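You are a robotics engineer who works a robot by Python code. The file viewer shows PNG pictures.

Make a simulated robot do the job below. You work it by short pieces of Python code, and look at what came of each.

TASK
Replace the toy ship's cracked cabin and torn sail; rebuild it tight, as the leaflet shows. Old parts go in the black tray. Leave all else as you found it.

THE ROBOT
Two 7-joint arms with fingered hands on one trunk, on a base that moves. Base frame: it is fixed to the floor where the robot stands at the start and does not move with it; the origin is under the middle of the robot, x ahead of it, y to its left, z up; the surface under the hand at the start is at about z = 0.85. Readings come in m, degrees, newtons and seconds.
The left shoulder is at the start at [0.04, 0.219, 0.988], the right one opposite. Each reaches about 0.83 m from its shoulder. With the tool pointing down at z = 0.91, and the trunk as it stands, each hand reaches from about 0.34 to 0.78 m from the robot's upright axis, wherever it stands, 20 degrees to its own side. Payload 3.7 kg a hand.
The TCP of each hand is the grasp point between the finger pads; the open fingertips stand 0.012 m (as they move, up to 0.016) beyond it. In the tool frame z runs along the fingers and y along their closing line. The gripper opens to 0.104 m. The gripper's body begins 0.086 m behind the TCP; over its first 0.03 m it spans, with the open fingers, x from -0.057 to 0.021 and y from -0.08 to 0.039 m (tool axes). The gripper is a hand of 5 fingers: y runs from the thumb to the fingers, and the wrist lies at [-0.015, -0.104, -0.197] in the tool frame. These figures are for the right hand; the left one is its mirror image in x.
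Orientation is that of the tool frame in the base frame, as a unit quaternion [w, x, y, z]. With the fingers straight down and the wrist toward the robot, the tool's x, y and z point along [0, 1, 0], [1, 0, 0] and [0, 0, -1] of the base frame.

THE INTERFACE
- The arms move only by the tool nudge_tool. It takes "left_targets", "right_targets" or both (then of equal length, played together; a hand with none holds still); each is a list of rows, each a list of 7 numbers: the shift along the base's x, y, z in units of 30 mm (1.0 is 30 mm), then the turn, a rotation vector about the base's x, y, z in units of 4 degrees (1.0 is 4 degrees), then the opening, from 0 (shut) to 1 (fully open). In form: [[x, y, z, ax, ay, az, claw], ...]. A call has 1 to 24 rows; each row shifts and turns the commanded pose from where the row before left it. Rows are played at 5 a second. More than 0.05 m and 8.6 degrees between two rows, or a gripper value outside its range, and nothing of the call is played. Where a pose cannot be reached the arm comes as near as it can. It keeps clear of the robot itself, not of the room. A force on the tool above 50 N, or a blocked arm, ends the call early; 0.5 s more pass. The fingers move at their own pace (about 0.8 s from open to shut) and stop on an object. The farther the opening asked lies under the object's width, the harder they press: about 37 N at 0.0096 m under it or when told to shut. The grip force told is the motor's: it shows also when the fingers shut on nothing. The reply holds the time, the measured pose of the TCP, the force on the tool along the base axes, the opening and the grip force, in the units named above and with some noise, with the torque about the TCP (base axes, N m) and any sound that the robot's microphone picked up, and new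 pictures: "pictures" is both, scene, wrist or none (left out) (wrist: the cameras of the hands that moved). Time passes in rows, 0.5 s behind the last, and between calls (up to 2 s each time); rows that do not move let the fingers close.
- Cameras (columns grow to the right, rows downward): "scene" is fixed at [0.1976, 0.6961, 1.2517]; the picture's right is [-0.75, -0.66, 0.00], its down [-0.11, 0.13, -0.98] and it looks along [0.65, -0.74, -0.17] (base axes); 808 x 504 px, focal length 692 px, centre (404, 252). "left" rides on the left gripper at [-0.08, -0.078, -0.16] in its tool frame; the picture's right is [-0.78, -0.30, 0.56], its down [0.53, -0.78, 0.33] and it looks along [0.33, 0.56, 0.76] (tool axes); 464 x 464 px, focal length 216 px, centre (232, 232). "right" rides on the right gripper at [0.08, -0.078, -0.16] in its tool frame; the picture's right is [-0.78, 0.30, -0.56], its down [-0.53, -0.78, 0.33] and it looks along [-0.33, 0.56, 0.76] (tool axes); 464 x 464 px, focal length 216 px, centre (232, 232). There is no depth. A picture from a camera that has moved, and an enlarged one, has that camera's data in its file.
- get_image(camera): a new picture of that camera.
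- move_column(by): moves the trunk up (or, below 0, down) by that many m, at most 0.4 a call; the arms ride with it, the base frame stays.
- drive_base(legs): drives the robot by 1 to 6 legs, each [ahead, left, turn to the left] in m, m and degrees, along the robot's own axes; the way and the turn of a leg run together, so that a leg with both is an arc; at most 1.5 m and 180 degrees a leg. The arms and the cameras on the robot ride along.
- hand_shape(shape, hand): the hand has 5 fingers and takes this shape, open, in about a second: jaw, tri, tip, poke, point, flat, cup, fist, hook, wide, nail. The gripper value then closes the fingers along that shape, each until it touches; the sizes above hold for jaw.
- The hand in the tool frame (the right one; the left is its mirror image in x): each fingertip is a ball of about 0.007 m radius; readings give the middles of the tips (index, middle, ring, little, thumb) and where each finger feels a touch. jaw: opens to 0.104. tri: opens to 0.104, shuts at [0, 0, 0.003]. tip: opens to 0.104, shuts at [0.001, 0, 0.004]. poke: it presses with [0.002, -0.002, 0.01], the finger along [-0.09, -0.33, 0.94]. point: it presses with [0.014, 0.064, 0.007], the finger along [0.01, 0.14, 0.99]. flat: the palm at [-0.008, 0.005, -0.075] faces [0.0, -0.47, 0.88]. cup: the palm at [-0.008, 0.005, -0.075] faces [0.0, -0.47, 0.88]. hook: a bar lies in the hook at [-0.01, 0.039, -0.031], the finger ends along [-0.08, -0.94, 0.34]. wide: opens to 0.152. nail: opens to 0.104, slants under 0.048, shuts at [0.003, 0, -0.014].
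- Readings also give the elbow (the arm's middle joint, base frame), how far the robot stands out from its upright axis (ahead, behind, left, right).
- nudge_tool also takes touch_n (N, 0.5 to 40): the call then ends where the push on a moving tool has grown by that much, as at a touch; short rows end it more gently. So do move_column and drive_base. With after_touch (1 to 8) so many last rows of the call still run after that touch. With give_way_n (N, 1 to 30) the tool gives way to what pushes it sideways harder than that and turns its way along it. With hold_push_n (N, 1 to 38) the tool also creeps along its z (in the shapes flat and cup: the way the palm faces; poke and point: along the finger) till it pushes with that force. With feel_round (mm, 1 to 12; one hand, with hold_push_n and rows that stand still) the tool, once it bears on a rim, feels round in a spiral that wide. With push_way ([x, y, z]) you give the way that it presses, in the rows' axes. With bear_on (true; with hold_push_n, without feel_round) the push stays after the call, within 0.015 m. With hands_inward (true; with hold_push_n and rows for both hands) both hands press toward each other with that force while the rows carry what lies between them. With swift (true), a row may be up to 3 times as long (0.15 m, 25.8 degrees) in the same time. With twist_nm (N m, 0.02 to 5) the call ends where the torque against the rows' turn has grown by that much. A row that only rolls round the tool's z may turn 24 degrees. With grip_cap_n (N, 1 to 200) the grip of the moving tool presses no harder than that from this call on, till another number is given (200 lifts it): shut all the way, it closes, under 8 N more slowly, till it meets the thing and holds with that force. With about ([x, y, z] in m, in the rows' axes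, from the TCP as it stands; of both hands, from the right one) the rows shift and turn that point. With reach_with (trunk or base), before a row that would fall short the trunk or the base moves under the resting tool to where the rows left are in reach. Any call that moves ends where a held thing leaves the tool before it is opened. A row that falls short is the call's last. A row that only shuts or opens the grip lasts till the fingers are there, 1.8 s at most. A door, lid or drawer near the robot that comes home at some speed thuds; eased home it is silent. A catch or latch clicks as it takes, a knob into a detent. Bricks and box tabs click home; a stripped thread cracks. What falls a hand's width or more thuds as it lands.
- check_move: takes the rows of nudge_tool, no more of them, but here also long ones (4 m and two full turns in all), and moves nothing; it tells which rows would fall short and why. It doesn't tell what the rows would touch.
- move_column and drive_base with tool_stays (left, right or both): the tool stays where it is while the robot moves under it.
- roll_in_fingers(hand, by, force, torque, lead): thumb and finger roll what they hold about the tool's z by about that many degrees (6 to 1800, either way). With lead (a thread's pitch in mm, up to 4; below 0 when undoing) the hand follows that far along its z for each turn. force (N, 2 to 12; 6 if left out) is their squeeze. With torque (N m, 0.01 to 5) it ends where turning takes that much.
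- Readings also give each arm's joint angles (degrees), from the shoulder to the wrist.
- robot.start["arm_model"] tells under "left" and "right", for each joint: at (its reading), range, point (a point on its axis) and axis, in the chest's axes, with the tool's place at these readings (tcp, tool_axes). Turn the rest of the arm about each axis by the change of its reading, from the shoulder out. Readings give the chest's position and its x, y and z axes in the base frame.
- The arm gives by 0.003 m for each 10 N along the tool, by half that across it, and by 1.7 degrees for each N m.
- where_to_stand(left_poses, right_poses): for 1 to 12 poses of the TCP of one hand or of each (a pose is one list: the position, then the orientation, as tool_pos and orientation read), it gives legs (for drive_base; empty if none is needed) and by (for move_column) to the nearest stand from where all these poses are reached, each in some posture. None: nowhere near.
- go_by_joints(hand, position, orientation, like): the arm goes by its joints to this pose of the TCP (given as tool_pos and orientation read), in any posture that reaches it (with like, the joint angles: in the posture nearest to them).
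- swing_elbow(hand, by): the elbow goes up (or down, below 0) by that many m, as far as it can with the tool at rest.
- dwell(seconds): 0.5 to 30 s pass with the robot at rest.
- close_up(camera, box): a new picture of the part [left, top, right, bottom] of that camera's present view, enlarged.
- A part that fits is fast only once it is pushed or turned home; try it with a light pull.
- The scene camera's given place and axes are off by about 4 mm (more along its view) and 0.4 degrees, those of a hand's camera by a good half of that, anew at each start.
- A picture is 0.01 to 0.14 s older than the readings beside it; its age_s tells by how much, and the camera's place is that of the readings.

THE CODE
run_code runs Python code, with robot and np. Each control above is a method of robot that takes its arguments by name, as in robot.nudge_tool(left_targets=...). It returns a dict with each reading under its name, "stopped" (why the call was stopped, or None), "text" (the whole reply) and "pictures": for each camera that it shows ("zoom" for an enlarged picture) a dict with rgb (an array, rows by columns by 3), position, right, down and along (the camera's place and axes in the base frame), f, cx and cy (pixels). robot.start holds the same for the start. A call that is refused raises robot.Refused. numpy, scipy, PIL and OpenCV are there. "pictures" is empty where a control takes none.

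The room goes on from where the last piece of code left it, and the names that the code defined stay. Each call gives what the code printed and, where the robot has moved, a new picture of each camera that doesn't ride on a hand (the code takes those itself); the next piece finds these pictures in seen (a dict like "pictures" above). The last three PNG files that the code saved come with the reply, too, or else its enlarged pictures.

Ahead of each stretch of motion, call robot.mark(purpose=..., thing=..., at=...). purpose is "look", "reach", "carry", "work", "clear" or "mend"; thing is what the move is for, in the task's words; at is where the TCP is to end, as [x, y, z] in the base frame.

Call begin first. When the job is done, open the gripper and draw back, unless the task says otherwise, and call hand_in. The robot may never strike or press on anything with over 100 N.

Request:
begin()

```text
The code runs in /workdir/runs/start0.
clock: 0.0
left_tool_pos: [0.4429, 0.2391, 1.2373]
left_orientation: [0.0, 0.707, 0.707, -0.001]
left_wrist_force: [0.1, -0.8, 0.2]
left_ft_torque: [0.02, -0.02, 0.0]
left_finger_gap: 0.1036
left_grip_force: 0.1
left_shape: jaw
left_fingertips: [[-0.0064, 0.0585, 0.0024], [0.0113, 0.0585, 0.0037], [0.0281, 0.0607, -0.0003], [0.0431, 0.0571, -0.0191], [-0.0003, -0.0594, 0.0022]]
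left_joint angles: [137.2, 33.0, -71.6, 64.0, 87.4, -115.2, 31.9]
left_elbow: [0.2254, 0.3748, 1.1926]
right_tool_pos: [0.5635, -0.1718, 1.1904]
right_orientation: [0.0, 0.707, 0.708, 0.0]
right_wrist_force: [-0.6, 0.0, 0.1]
right_ft_torque: [0.02, 0.02, 0.0]
right_finger_gap: 0.1037
right_grip_force: 0.1
right_shape: jaw
right_fingertips: [[0.0058, 0.0583, 0.0028], [-0.0112, 0.0583, 0.0046], [-0.0279, 0.059, -0.0009], [-0.0427, 0.0569, -0.0193], [-0.0001, -0.0593, 0.0018]]
right_joint angles: [129.1, 17.7, -76.7, 44.5, -98.7, 101.0, -153.8]
right_elbow: [0.2745, -0.2972, 1.1869]
trunk travel left (down, up): [-0.225, 0.246]
robot x, y, heading: [-0.0, -0.0021, -0.1]
stands out: [0.64, 0.428, 0.45, 0.368]
chest position: [0.0028, 0.0002, 0.9878]
chest axes: [[1.0, 0.0, -0.0015], [0.0, 1.0, -0.0004], [0.0015, 0.0004, 1.0]]
at 0 s; pictures: scene
```

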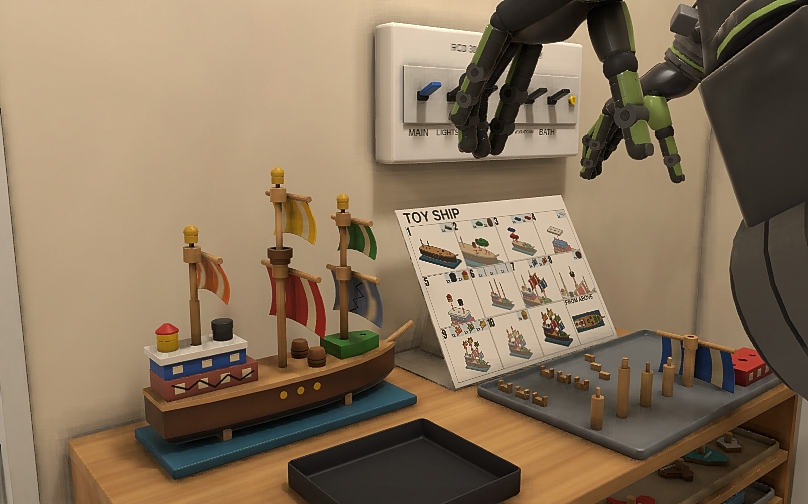

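```python
from PIL import Image
import json
print(robot.start.keys())
def save(p,name):
    Image.fromarray(np.asarray(p['rgb']).astype(np.uint8)).save(name)
def cam(p): return {k:v for k,v in p.items() if k!='rgb'}
r=robot.close_up(camera='scene',box=[385,185,625,395]); print(r['text']); save(r['pictures']['zoom'],'leaflet.png'); print(r['pictures']['zoom']['rgb'].shape)
r=robot.close_up(camera='scene',box=[120,150,430,490]); save(r['pictures']['zoom'],'ship.png')
r=robot.close_up(camera='scene',box=[470,310,800,470]); save(r['pictures']['zoom'],'tray.png')
print(robot.start['arm_model'])
```

```text
dict_keys(['stopped', 'text', 'clock', 'left_tool_pos', 'left_orientation', 'left_wrist_force', 'left_ft_torque', 'left_finger_gap', 'left_grip_force', 'left_shape', 'left_fingertips', 'left_joint angles', 'left_elbow', 'right_tool_pos', 'right_orientation', 'right_wrist_force', 'right_ft_torque', 'right_finger_gap', 'right_grip_force', 'right_shape', 'right_fingertips', 'right_joint angles', 'right_elbow', 'trunk travel left (down, up)', 'robot x, y, heading', 'stands out', 'chest position', 'chest axes', 'pictures', 'arm_model'])
2.40 times; it has an f, cx and cy of its own
(504, 808, 3)
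{'left': {'at': [137.17, 32.98, -71.6, 64.04, 87.36, -115.22, 31.95], 'range': [[-66.0, 170.0], [-23.0, 147.0], [-147.0, 147.0], [2.0, 144.0], [-164.0, 164.0], [-115.0, 115.0], [-172.0, 172.0]], 'point': [[0.0385, 0.1502, 0.0007], [0.0385, 0.2187, 0.0007], [0.0927, 0.2705, 0.0594], [0.2215, 0.3754, 0.2081], [0.264, 0.3474, 0.2892], [0.3349, 0.2523, 0.4491], [0.3681, 0.2523, 0.4052]], 'axis': [[0.0, -1.0, -0.0004], [-0.7344, -0.0003, 0.6788], [-0.5694, -0.5441, -0.6162], [0.8135, -0.2646, -0.518], [-0.356, 0.4776, -0.8032], [-0.4219, -0.8491, -0.3179], [-0.6026, 0.0006, 0.798]], 'slides': [False, False, False, False, False, False, False], 'tcp': [0.4396, 0.2371, 0.252], 'tool_axes': [[-0.0004, 1.0, -0.0011], [1.0, 0.0004, 0.001], [0.001, -0.0011, -1.0]]}, 'right': {'at': [129.05, 17.7, -76.71, 44.46, -98.67, 101.05, -153.84], 'range': [[-66.0, 170.0], [-23.0, 147.0], [-147.0, 147.0], [2.0, 144.0], [-164.0, 164.0], [-115.0, 115.0], [-172.0, 172.0]], 'point': [[0.0385, -0.151, 0.0006], [0.0385, -0.2196, 0.0006], [0.1088, -0.2485, 0.0578], [0.2746, -0.2975, 0.1986], [0.3387, -0.2745, 0.266], [0.4555, -0.1885, 0.4023], [0.4887, -0.1885, 0.3585]], 'axis': [[0.0, -1.0, -0.0004], [0.6312, 0.0003, -0.7756], [0.7389, -0.3042, 0.6012], [-0.6685, -0.2193, 0.7106], [0.5865, 0.4321, 0.6851], [-0.3514, 0.8978, -0.2655], [0.6039, 0.0007, -0.7971]], 'slides': [False, False, False, False, False, False, False], 'tcp': [0.5604, -0.1733, 0.2054], 'tool_axes': [[0.0, 1.0, 0.0009], [1.0, 0.0, 0.0026], [0.0026, 0.0009, -1.0]]}}
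at 0 s; pictures: leaflet.png, ship.png, tray.png
```

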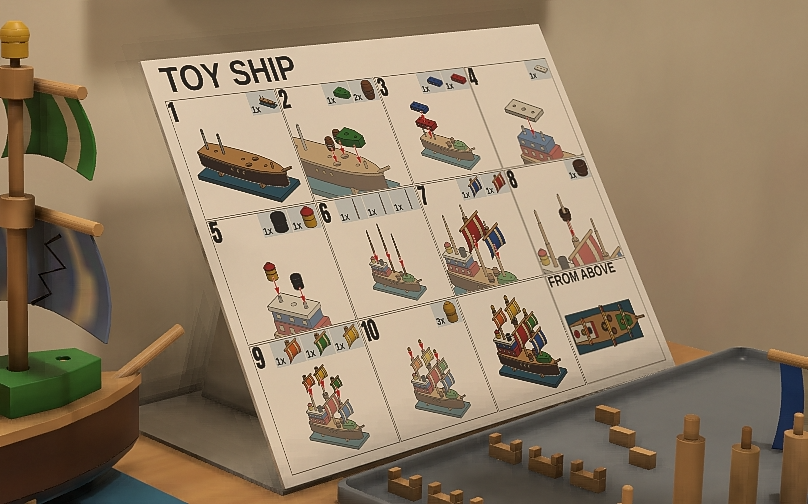

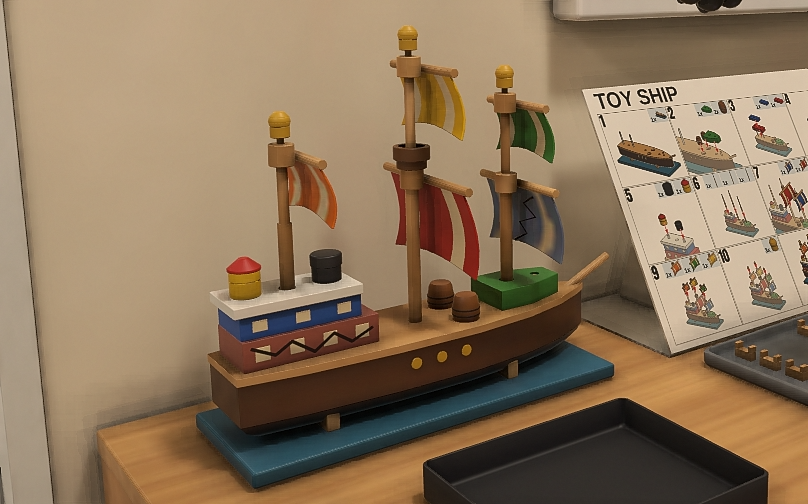

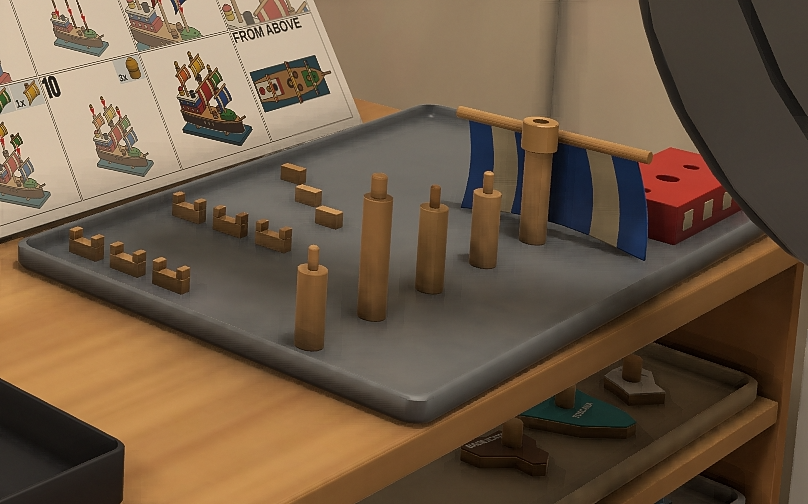

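```python
def zoom(box,name,camera='scene'):
    r=robot.close_up(camera=camera,box=list(box)); p=r['pictures']['zoom']; save(p,name); return p
zoom([395,210,510,290],'l1.png');zoom([480,200,595,280],'l2.png');zoom([410,258,525,338],'l3.png')
```

```text
at 0 s; pictures: l1.png, l2.png, l3.png
```

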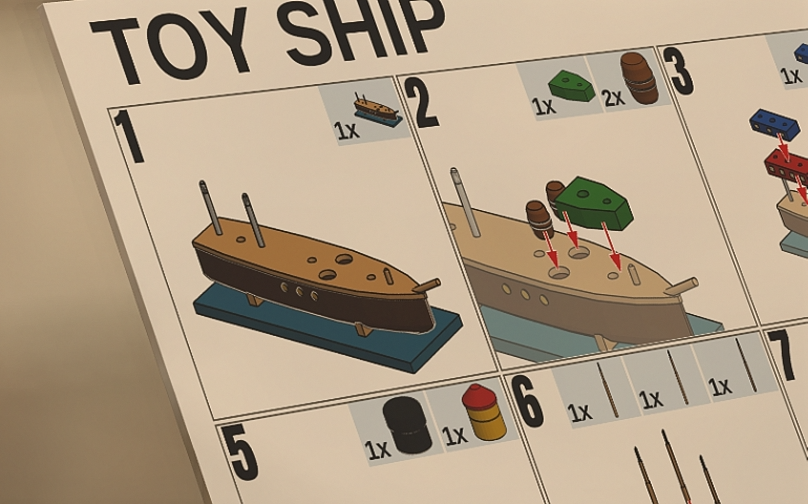

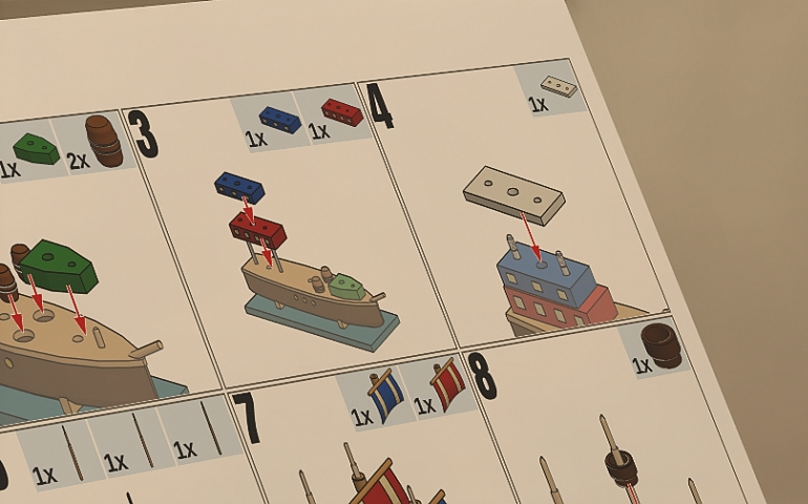

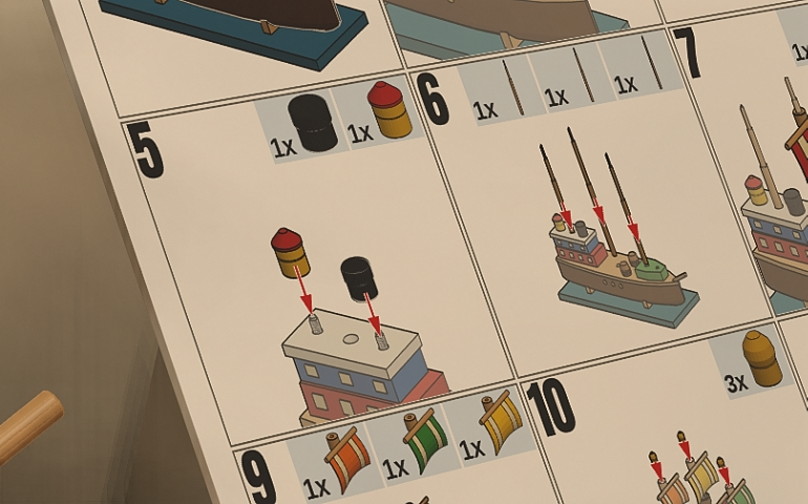

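```python
zoom([495,245,610,325],'l4.png');zoom([430,305,545,385],'l5.png');zoom([515,285,630,365],'l6.png')
```

```text
at 0 s; pictures: l4.png, l5.png, l6.png
```

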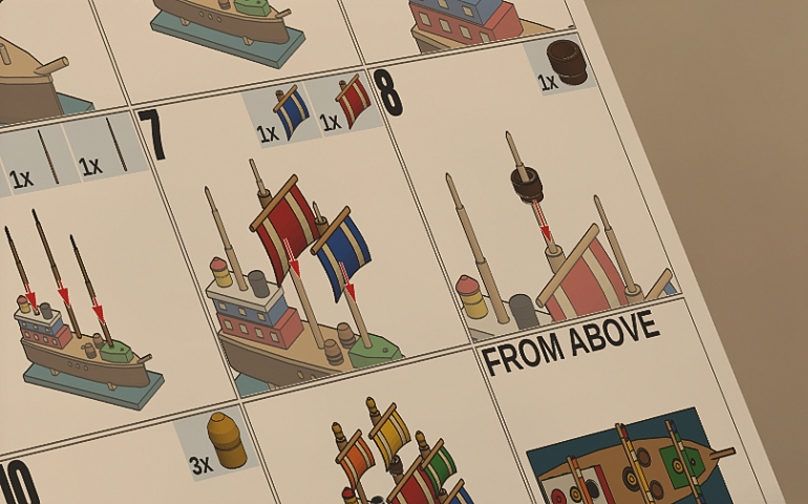

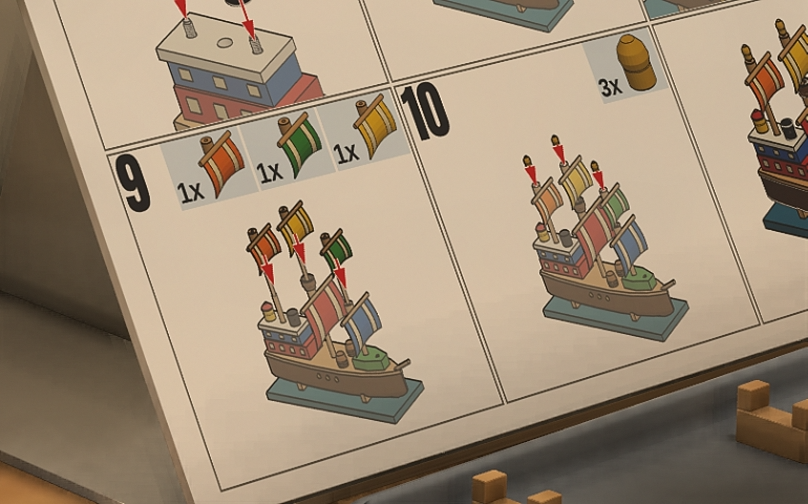

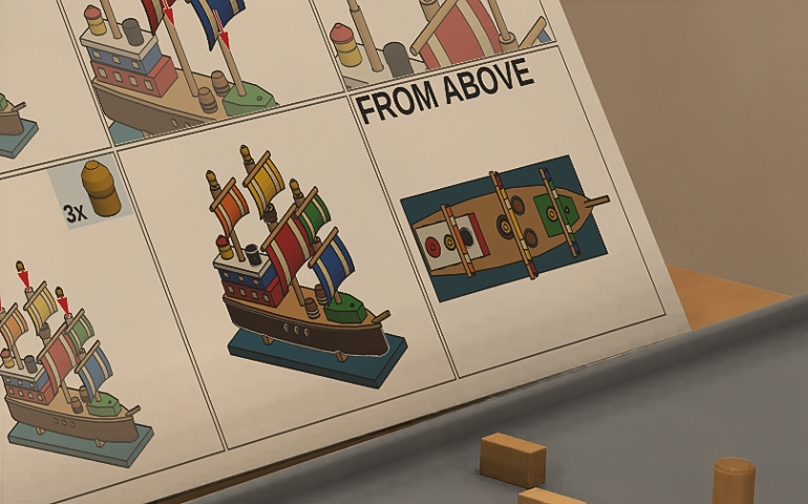

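```python
L0=robot.get_image(camera='left'); print(L0['text']); pL0=L0['pictures']['left']; print(cam(pL0)); 
R0=robot.get_image(camera='right'); pR0=R0['pictures']['right']; print(cam(pR0))
def big(p,name,s=2):
    im=Image.fromarray(np.asarray(p['rgb']).astype(np.uint8)); im.resize((im.width*s,im.height*s),Image.LANCZOS).save(name)
big(pL0,'L0.png');big(pR0,'R0.png')
S0=robot.start['pictures']['scene']; print(cam(S0))
```

```text
taken
{'position': array([0.3654, 0.1586, 1.3964]), 'right': array([-0.2973, -0.7777, -0.5538]), 'down': array([-0.7775,  0.5338, -0.3323]), 'along': array([ 0.5541,  0.3317, -0.7635]), 'f': 216.1, 'cx': 232.0, 'cy': 232.0, 'age_s': 0.055}
{'position': array([ 0.4856, -0.0908,  1.3502]), 'right': array([ 0.2962, -0.777 ,  0.5555]), 'down': array([-0.7774, -0.534 , -0.3325]), 'along': array([ 0.555 , -0.3333, -0.7622]), 'f': 216.1, 'cx': 232.0, 'cy': 232.0, 'age_s': 0.028}
{'position': array([0.1976, 0.6961, 1.2517]), 'right': array([-0.7519, -0.6592,  0.    ]), 'down': array([-0.1144,  0.1305, -0.9848]), 'along': array([ 0.6492, -0.7405, -0.1735]), 'f': 692.4, 'cx': 404.0, 'cy': 252.0, 'age_s': 0.047}
at 0 s; pictures: L0.png, R0.png
```

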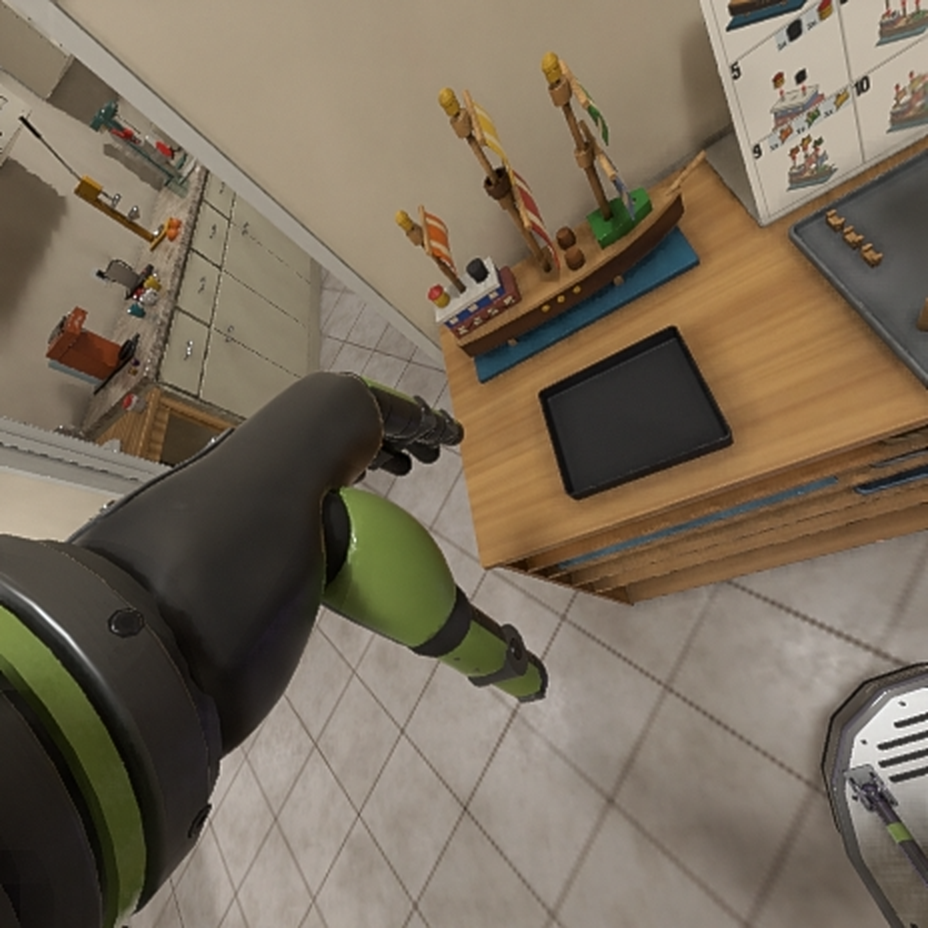

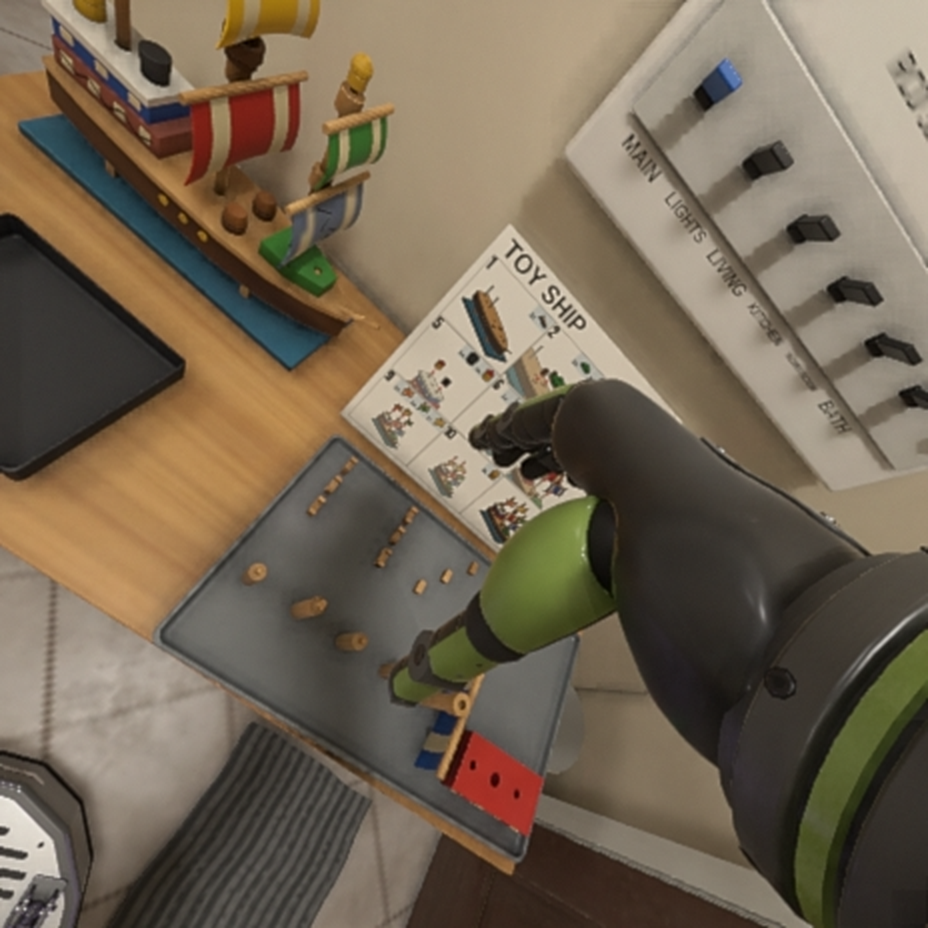

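```python
Z1=zoom([135,305,275,415],'z1.png');Z2=zoom([140,215,270,325],'z2.png');Z3=zoom([290,185,410,290],'z3.png')
print(cam(Z1),cam(Z2),cam(Z3))
```

```text
{'position': array([0.1976, 0.6961, 1.2517]), 'right': array([-0.7519, -0.6592,  0.    ]), 'down': array([-0.1144,  0.1305, -0.9848]), 'along': array([ 0.6492, -0.7405, -0.1735]), 'f': 3172.3, 'cx': 1315.8, 'cy': -242.8, 'age_s': 0.047} {'position': array([0.1976, 0.6961, 1.2517]), 'right': array([-0.7519, -0.6592,  0.    ]), 'down': array([-0.1144,  0.1305, -0.9848]), 'along': array([ 0.6492, -0.7405, -0.1735]), 'f': 3172.3, 'cx': 1315.8, 'cy': 169.5, 'age_s': 0.047} {'position': array([0.1976, 0.6961, 1.2517]), 'right': array([-0.7519, -0.6592,  0.    ]), 'down': array([-0.1144,  0.1305, -0.9848]), 'along': array([ 0.6492, -0.7405, -0.1735]), 'f': 3323.3, 'cx': 663.2, 'cy': 321.6, 'age_s': 0.047}
at 0 s; pictures: z1.png, z2.png, z3.png
```

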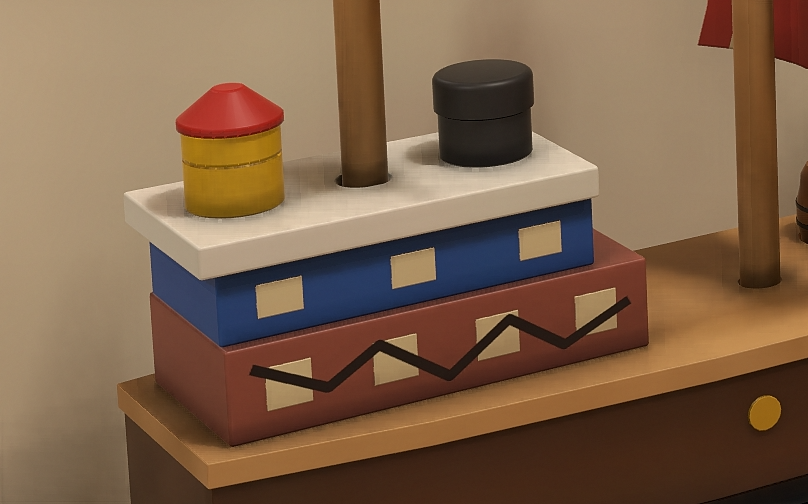

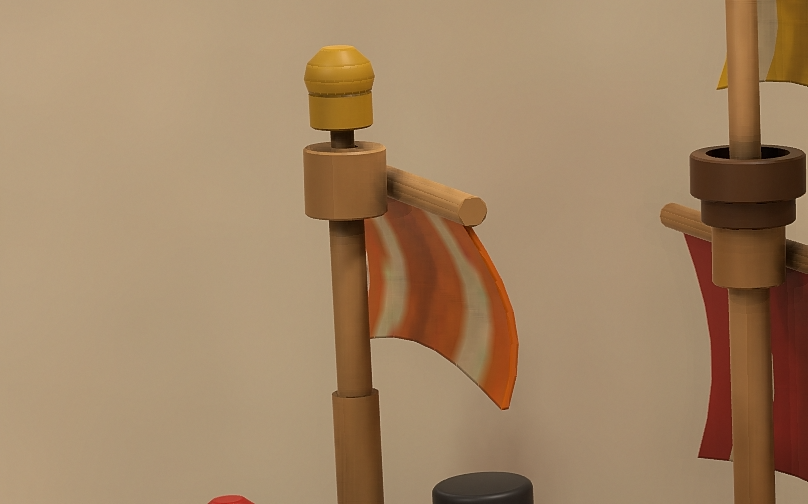

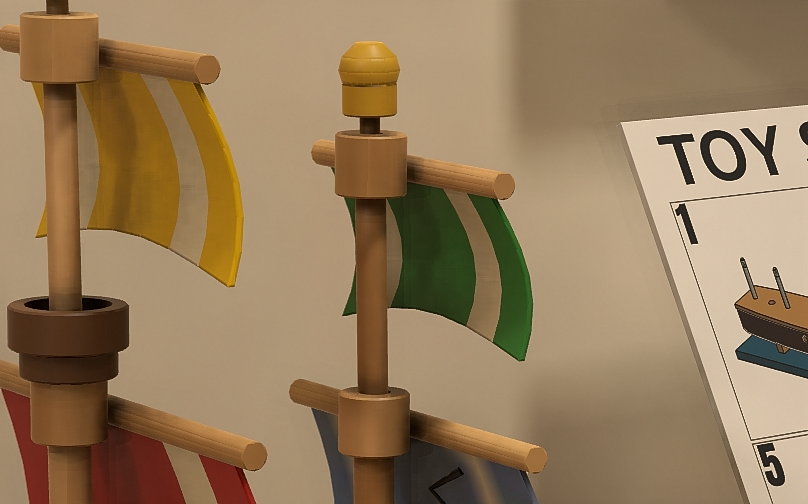

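```python
Z4=zoom([290,260,420,370],'z4.png');Z5=zoom([650,320,790,405],'z5.png');Z6=zoom([490,345,690,440],'z6.png')
print(cam(Z4),cam(Z5),cam(Z6))
```

```text
{'position': array([0.1976, 0.6961, 1.2517]), 'right': array([-0.7519, -0.6592,  0.    ]), 'down': array([-0.1144,  0.1305, -0.9848]), 'along': array([ 0.6492, -0.7405, -0.1735]), 'f': 3172.3, 'cx': 628.5, 'cy': -36.7, 'age_s': 0.047} {'position': array([0.1976, 0.6961, 1.2517]), 'right': array([-0.7519, -0.6592,  0.    ]), 'down': array([-0.1144,  0.1305, -0.9848]), 'along': array([ 0.6492, -0.7405, -0.1735]), 'f': 3995.9, 'cx': -1419.8, 'cy': -385.7, 'age_s': 0.047} {'position': array([0.1976, 0.6961, 1.2517]), 'right': array([-0.7519, -0.6592,  0.    ]), 'down': array([-0.1144,  0.1305, -0.9848]), 'along': array([ 0.6492, -0.7405, -0.1735]), 'f': 2797.2, 'cx': -347.4, 'cy': -315.6, 'age_s': 0.047}
at 0 s; pictures: z4.png, z5.png, z6.png
```

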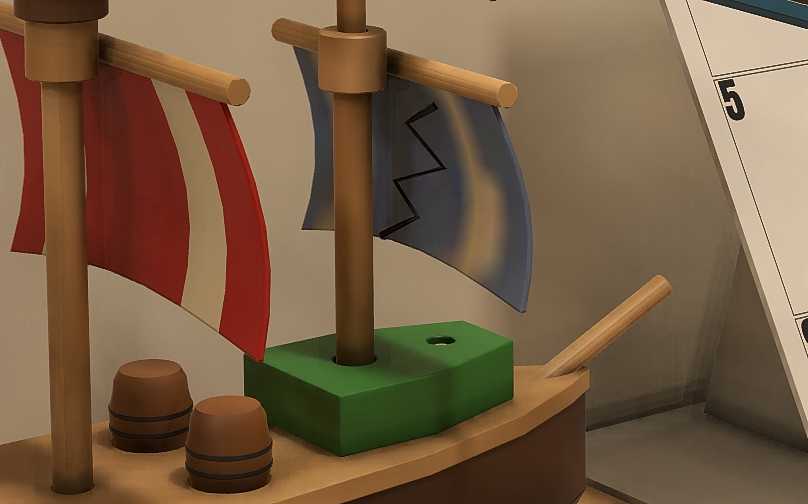

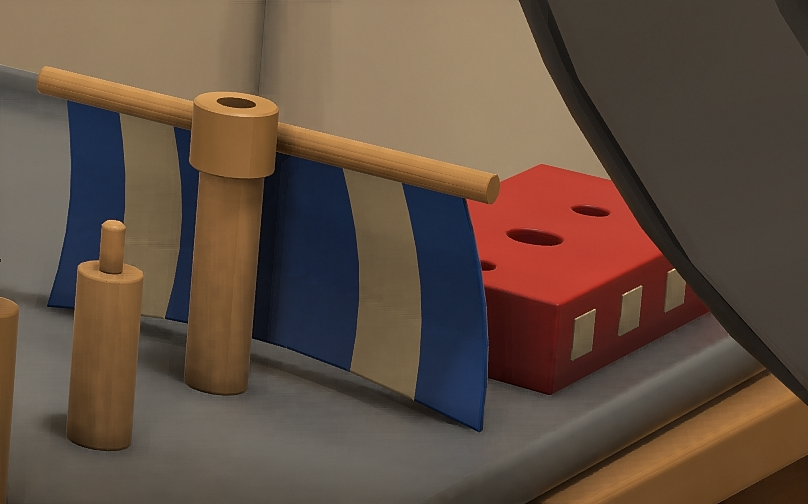

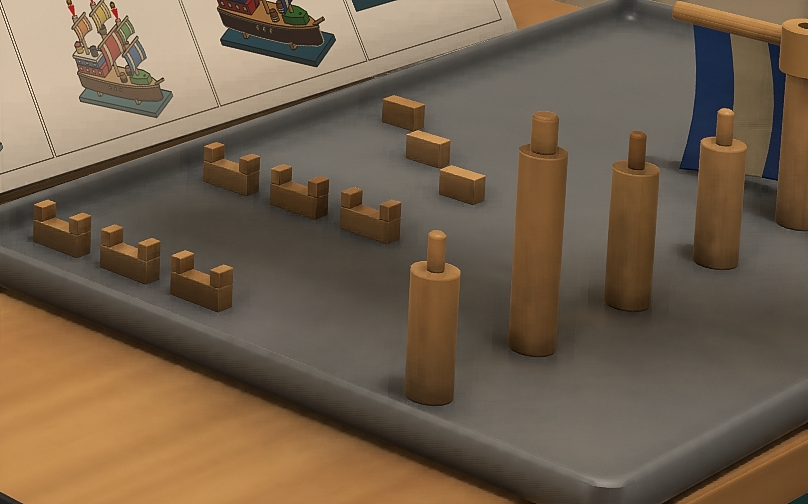

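```python
A1=zoom([185,15,365,195],'a1.png','left');A2=zoom([0,0,200,200],'a2.png','right');A3=zoom([70,210,300,440],'a3.png','right')
print(cam(A1),cam(A2),cam(A3), A1['rgb'].shape)
big(A1,'a1.png');big(A2,'a2.png');big(A3,'a3.png')
```

```text
{'position': array([0.3654, 0.1586, 1.3964]), 'right': array([-0.2973, -0.7777, -0.5538]), 'down': array([-0.7775,  0.5338, -0.3323]), 'along': array([ 0.5541,  0.3317, -0.7635]), 'f': 556.9, 'cx': 121.2, 'cy': 559.4, 'age_s': 0.055} {'position': array([ 0.4856, -0.0908,  1.3502]), 'right': array([ 0.2962, -0.777 ,  0.5555]), 'down': array([-0.7774, -0.534 , -0.3325]), 'along': array([ 0.555 , -0.3333, -0.7622]), 'f': 501.2, 'cx': 538.2, 'cy': 538.2, 'age_s': 0.028} {'position': array([ 0.4856, -0.0908,  1.3502]), 'right': array([ 0.2962, -0.777 ,  0.5555]), 'down': array([-0.7774, -0.534 , -0.3325]), 'along': array([ 0.555 , -0.3333, -0.7622]), 'f': 435.9, 'cx': 326.8, 'cy': 44.4, 'age_s': 0.028} (464, 464, 3)
at 0 s; pictures: a1.png, a2.png, a3.png
```

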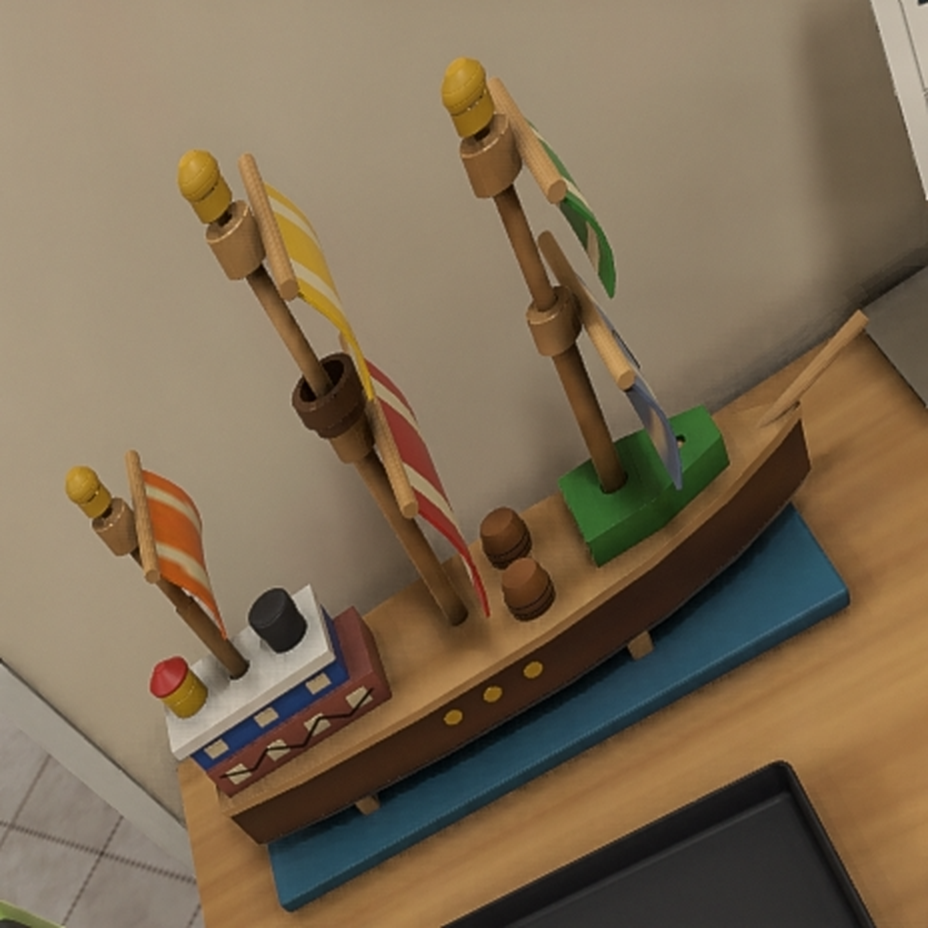

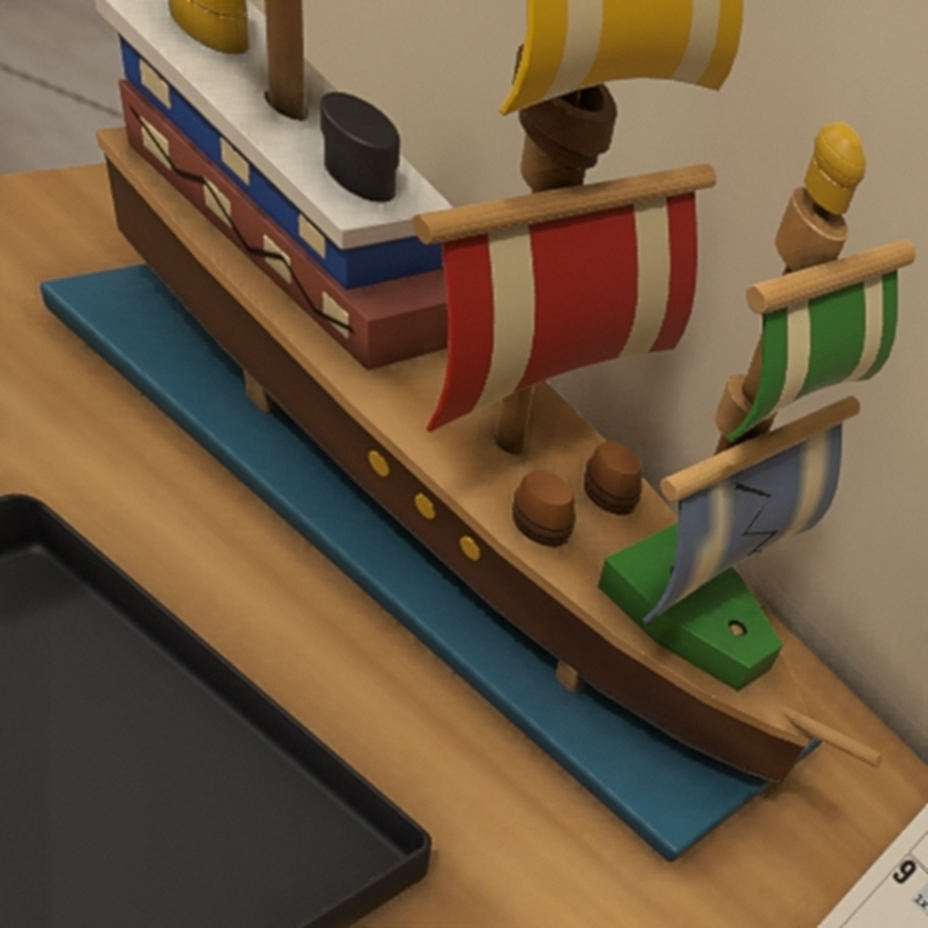

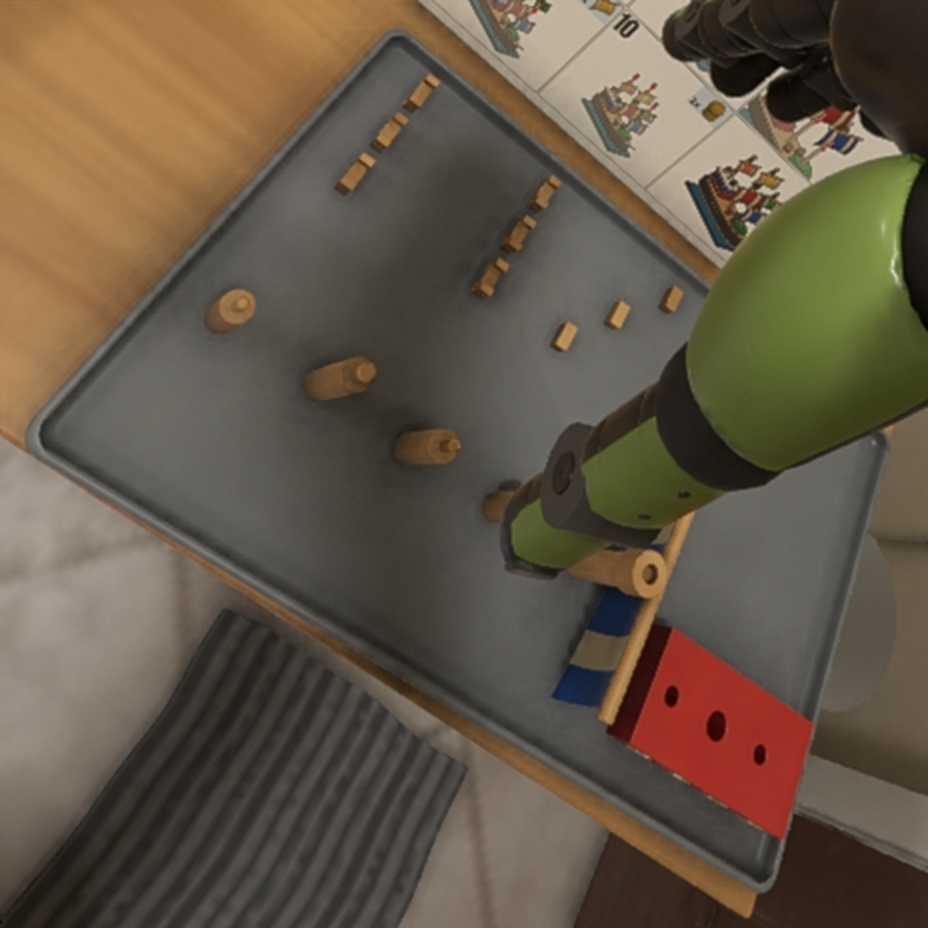

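```python
np.set_printoptions(precision=4,suppress=True,linewidth=150)
def ray(p,u,v):
    d=np.array(p['along'])+np.array(p['right'])*(u-p['cx'])/p['f']+np.array(p['down'])*(v-p['cy'])/p['f']
    return np.array(p['position']),d/np.linalg.norm(d)
def proj(p,X):
    d=np.array(X)-p['position']; z=d@p['along']
    return np.stack([p['cx']+p['f']*(d@p['right'])/z,p['cy']+p['f']*(d@p['down'])/z],-1)
def tri(*obs):
    A=np.zeros((3,3));b=np.zeros(3)
    rs=[ray(*o) for o in obs]
    for o,d in rs:
        M=np.eye(3)-np.outer(d,d);A+=M;b+=M@o
    X=np.linalg.solve(A,b)
    return X,[round(1000*np.linalg.norm(np.cross(X-o,d)),1) for o,d in rs]
def onz(p,u,v,z):
    o,d=ray(p,u,v);return o+d*(z-o[2])/d[2]
h=lambda p,u,v:(p,u/2,v/2)
pts={
'fore cap top':[(Z3,369,43),h(A1,464,66),h(A2,841,131)],
'miz cap top':[(Z2,338,47),h(A1,80,473)],
'lantern top':[(Z1,229,87),h(A1,164,673)],
'funnel top':[(Z1,483,73),h(A1,271,608),h(A2,360,121)],
'roof c near-stern':[(Z1,199,249),h(A1,172,753)],
'roof c near-bow':[(Z1,598,168),h(A1,334,656),h(A2,341,231)],
'red c near-bow top':[(Z1,645,257),h(A1,386,679),h(A2,367,320)],
'red c near-bow bot':[(Z1,648,344),h(A1,391,697),h(A2,367,369)],
'red c near-stern bot':[(Z1,231,445),h(A1,229,797)],
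'miz hole':[(Z1,363,180),h(A1,237,668),h(A2,287,104)],
'green hole':[(Z4,441,341),h(A1,680,441),h(A2,737,628)],
'green c':[(Z4,340,395),h(A1,592,543),h(A2,606,557)],
'bowsprit':[(Z4,663,283),h(A1,861,319),h(A2,877,759)],
'green yard near':[(Z3,505,186),h(A1,556,192),h(A2,757,297)],
'blue yard near':[(Z4,508,95),h(A1,626,380),h(A2,671,491)],
'new sail hole':[(Z5,236,102),h(A3,650,574)],
'new cab mid hole':[(Z5,535,237),h(A3,716,726)],
'new cab hole2':[(Z5,590,211),h(A3,759,754)],
'peg1 top':[(Z6,436,233),h(A3,241,303)],
'peg2 top':[(Z6,545,115),h(A3,365,372)],
'peg3 top':[(Z6,637,133),h(A3,453,445)],
'new yard near':[(Z5,493,188),h(A3,606,719)],
'new cab corner':[(Z5,556,305),h(A3,629,742)],
}
for k,o in pts.items(): print(k,*tri(*o))
```

```text
fore cap top [0.8925 0.0245 1.1598] [np.float64(7.0), np.float64(6.5), np.float64(3.4)]
miz cap top [0.9441 0.2354 1.132 ] [np.float64(6.0), np.float64(6.0)]
lantern top [0.9457 0.2735 1.0155] [np.float64(5.8), np.float64(5.8)]
funnel top [0.929  0.2051 1.0091] [np.float64(6.0), np.float64(5.4), np.float64(3.1)]
roof c near-stern [0.9234 0.2981 0.9837] [np.float64(4.0), np.float64(4.0)]
roof c near-bow [0.8961 0.1913 0.9845] [np.float64(6.7), np.float64(6.2), np.float64(1.8)]
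red c near-bow top [0.8923 0.1776 0.9555] [np.float64(8.5), np.float64(9.4), np.float64(1.8)]
red c near-bow bot [0.8953 0.1788 0.9321] [np.float64(4.8), np.float64(3.6), np.float64(2.8)]
red c near-stern bot [0.9234 0.2928 0.9294] [np.float64(3.7), np.float64(3.7)]
miz hole [0.9369 0.2406 0.986 ] [np.float64(4.4), np.float64(3.7), np.float64(3.2)]
green hole [ 0.8882 -0.0079  0.9519] [np.float64(5.9), np.float64(4.9), np.float64(3.0)]
green c [0.8717 0.0528 0.9516] [np.float64(5.9), np.float64(5.3), np.float64(2.1)]
bowsprit [ 0.8704 -0.0958  0.9557] [np.float64(5.3), np.float64(3.4), np.float64(2.3)]
green yard near [0.8455 0.0196 1.1227] [np.float64(4.9), np.float64(3.7), np.float64(2.2)]
blue yard near [0.8309 0.0221 1.0458] [np.float64(5.1), np.float64(3.3), np.float64(2.6)]
new sail hole [ 0.539  -0.3607  0.9409] [np.float64(1.3), np.float64(1.3)]
new cab mid hole [ 0.49   -0.4632  0.8884] [np.float64(0.6), np.float64(0.6)]
new cab hole2 [ 0.4849 -0.4966  0.8886] [np.float64(0.5), np.float64(0.5)]
peg1 top [ 0.5759 -0.1279  0.9158] [np.float64(2.6), np.float64(2.6)]
peg2 top [ 0.5666 -0.1863  0.9435] [np.float64(2.2), np.float64(2.2)]
peg3 top [ 0.5577 -0.2449  0.9241] [np.float64(1.9), np.float64(1.9)]
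new yard near [ 0.4766 -0.3664  0.9293] [np.float64(0.5), np.float64(0.5)]
new cab corner [ 0.4701 -0.4111  0.8874] [np.float64(0.7), np.float64(0.7)]
at 0 s; pictures: none, as the robot has not moved
```

```python
import cv2
def ortho(p,z,xr=(0.2,1.2),yr=(-0.7,0.5),s=700):
    H=int((xr[1]-xr[0])*s);W=int((yr[1]-yr[0])*s)
    xs=xr[1]-(np.arange(H)+.5)/s; ys=yr[1]-(np.arange(W)+.5)/s
    X=np.stack(list(np.meshgrid(xs,ys,indexing='ij'))+[np.full((H,W),z)],-1)
    uv=proj(p,X).astype(np.float32)
    im=cv2.remap(np.asarray(p['rgb']).astype(np.uint8),uv[...,0]-.5,uv[...,1]-.5,cv2.INTER_CUBIC)
    im[((X-p['position'])@p['along'])<0.01]=0
    for x in np.arange(np.ceil(xr[0]*10)/10,xr[1],.1):
        r=int((xr[1]-x)*s);cv2.line(im,(0,r),(W,r),(0,255,255),1);cv2.putText(im,'%.1f'%x,(2,r-2),0,.4,(255,255,255))
    for y in np.arange(np.ceil(yr[0]*10)/10,yr[1],.1):
        c=int((yr[1]-y)*s);cv2.line(im,(c,0),(c,H),(0,255,255),1);cv2.putText(im,'%.1f'%y,(c+2,12),0,.4,(255,255,255))
    return im
Image.fromarray(ortho(pL0,.85)).save('oL.png');Image.fromarray(ortho(pR0,.85)).save('oR.png');Image.fromarray(ortho(S0,.85)).save('oS.png')
```

```text
at 0 s; pictures: oL.png, oR.png, oS.png
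```

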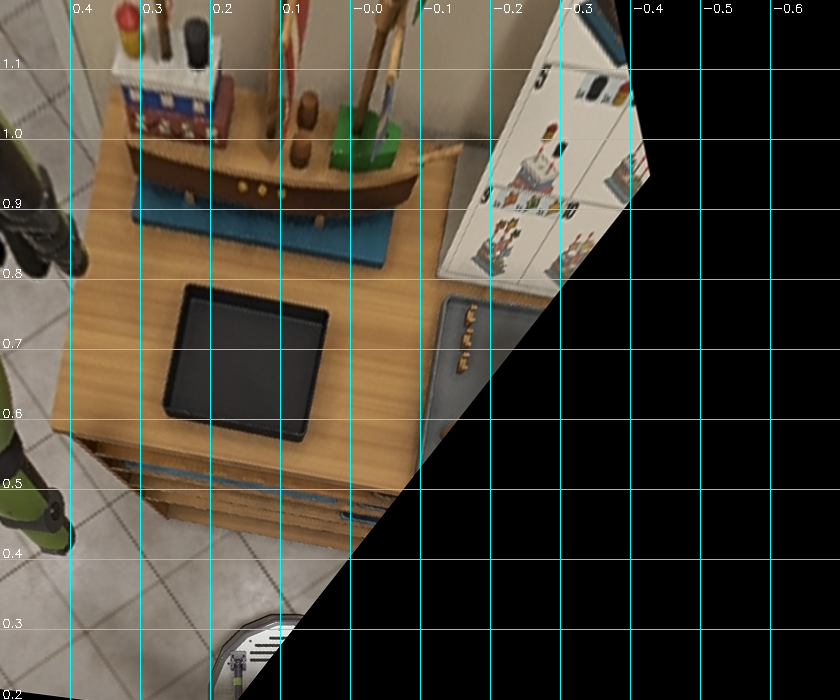

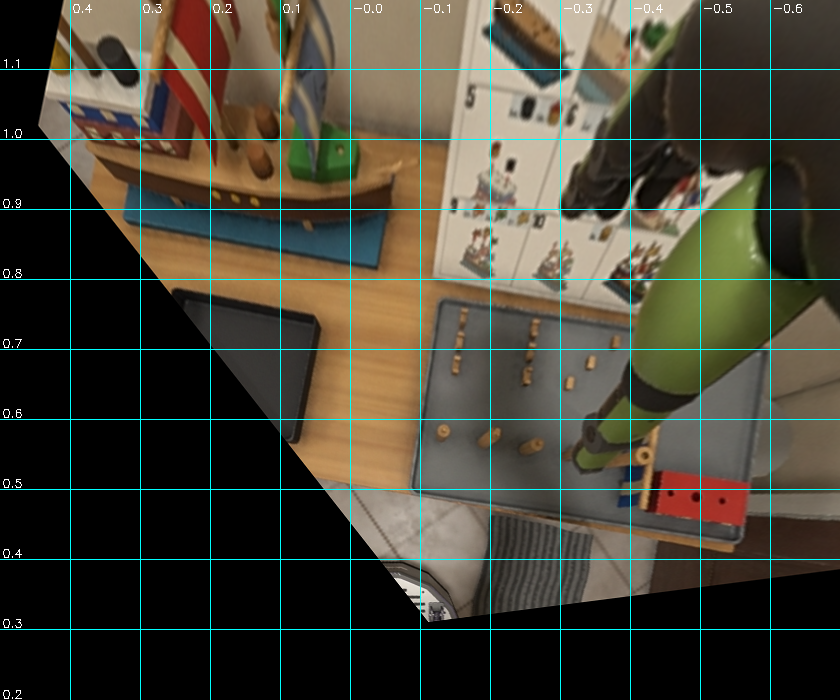

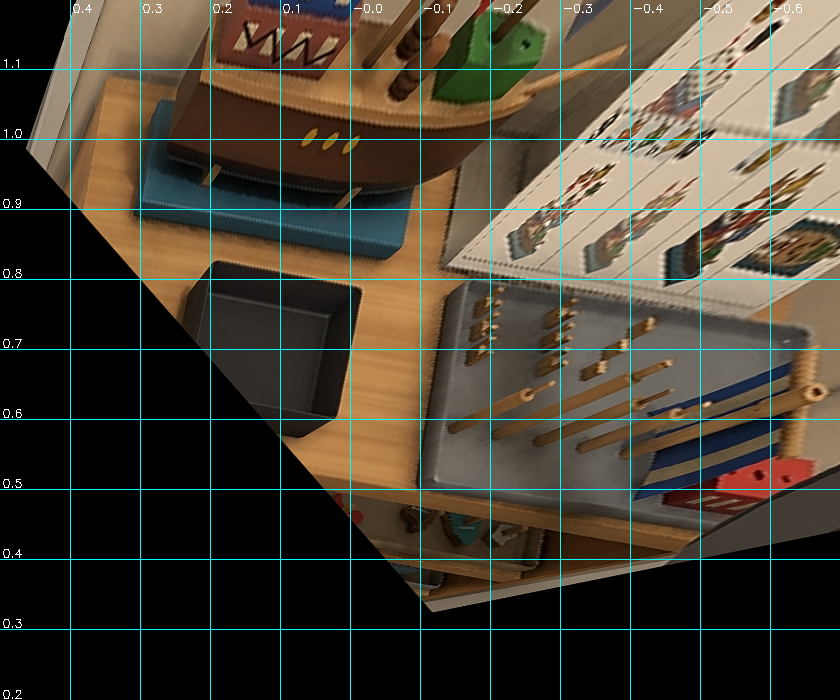

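```python
B1=zoom([230,230,464,464],'b1.png','left');B2=zoom([0,264,200,464],'b2.png','right')
big(B1,'b1.png');big(B2,'b2.png')
o1=ortho(pL0,.25,xr=(-.1,.9),yr=(-.5,.5),s=600);o2=ortho(pR0,.25,xr=(-.1,.9),yr=(-.5,.5),s=600)
Image.fromarray(np.hstack([o1,o2])).save('b3.png')
```

```text
at 0 s; pictures: b1.png, b2.png, b3.png
```

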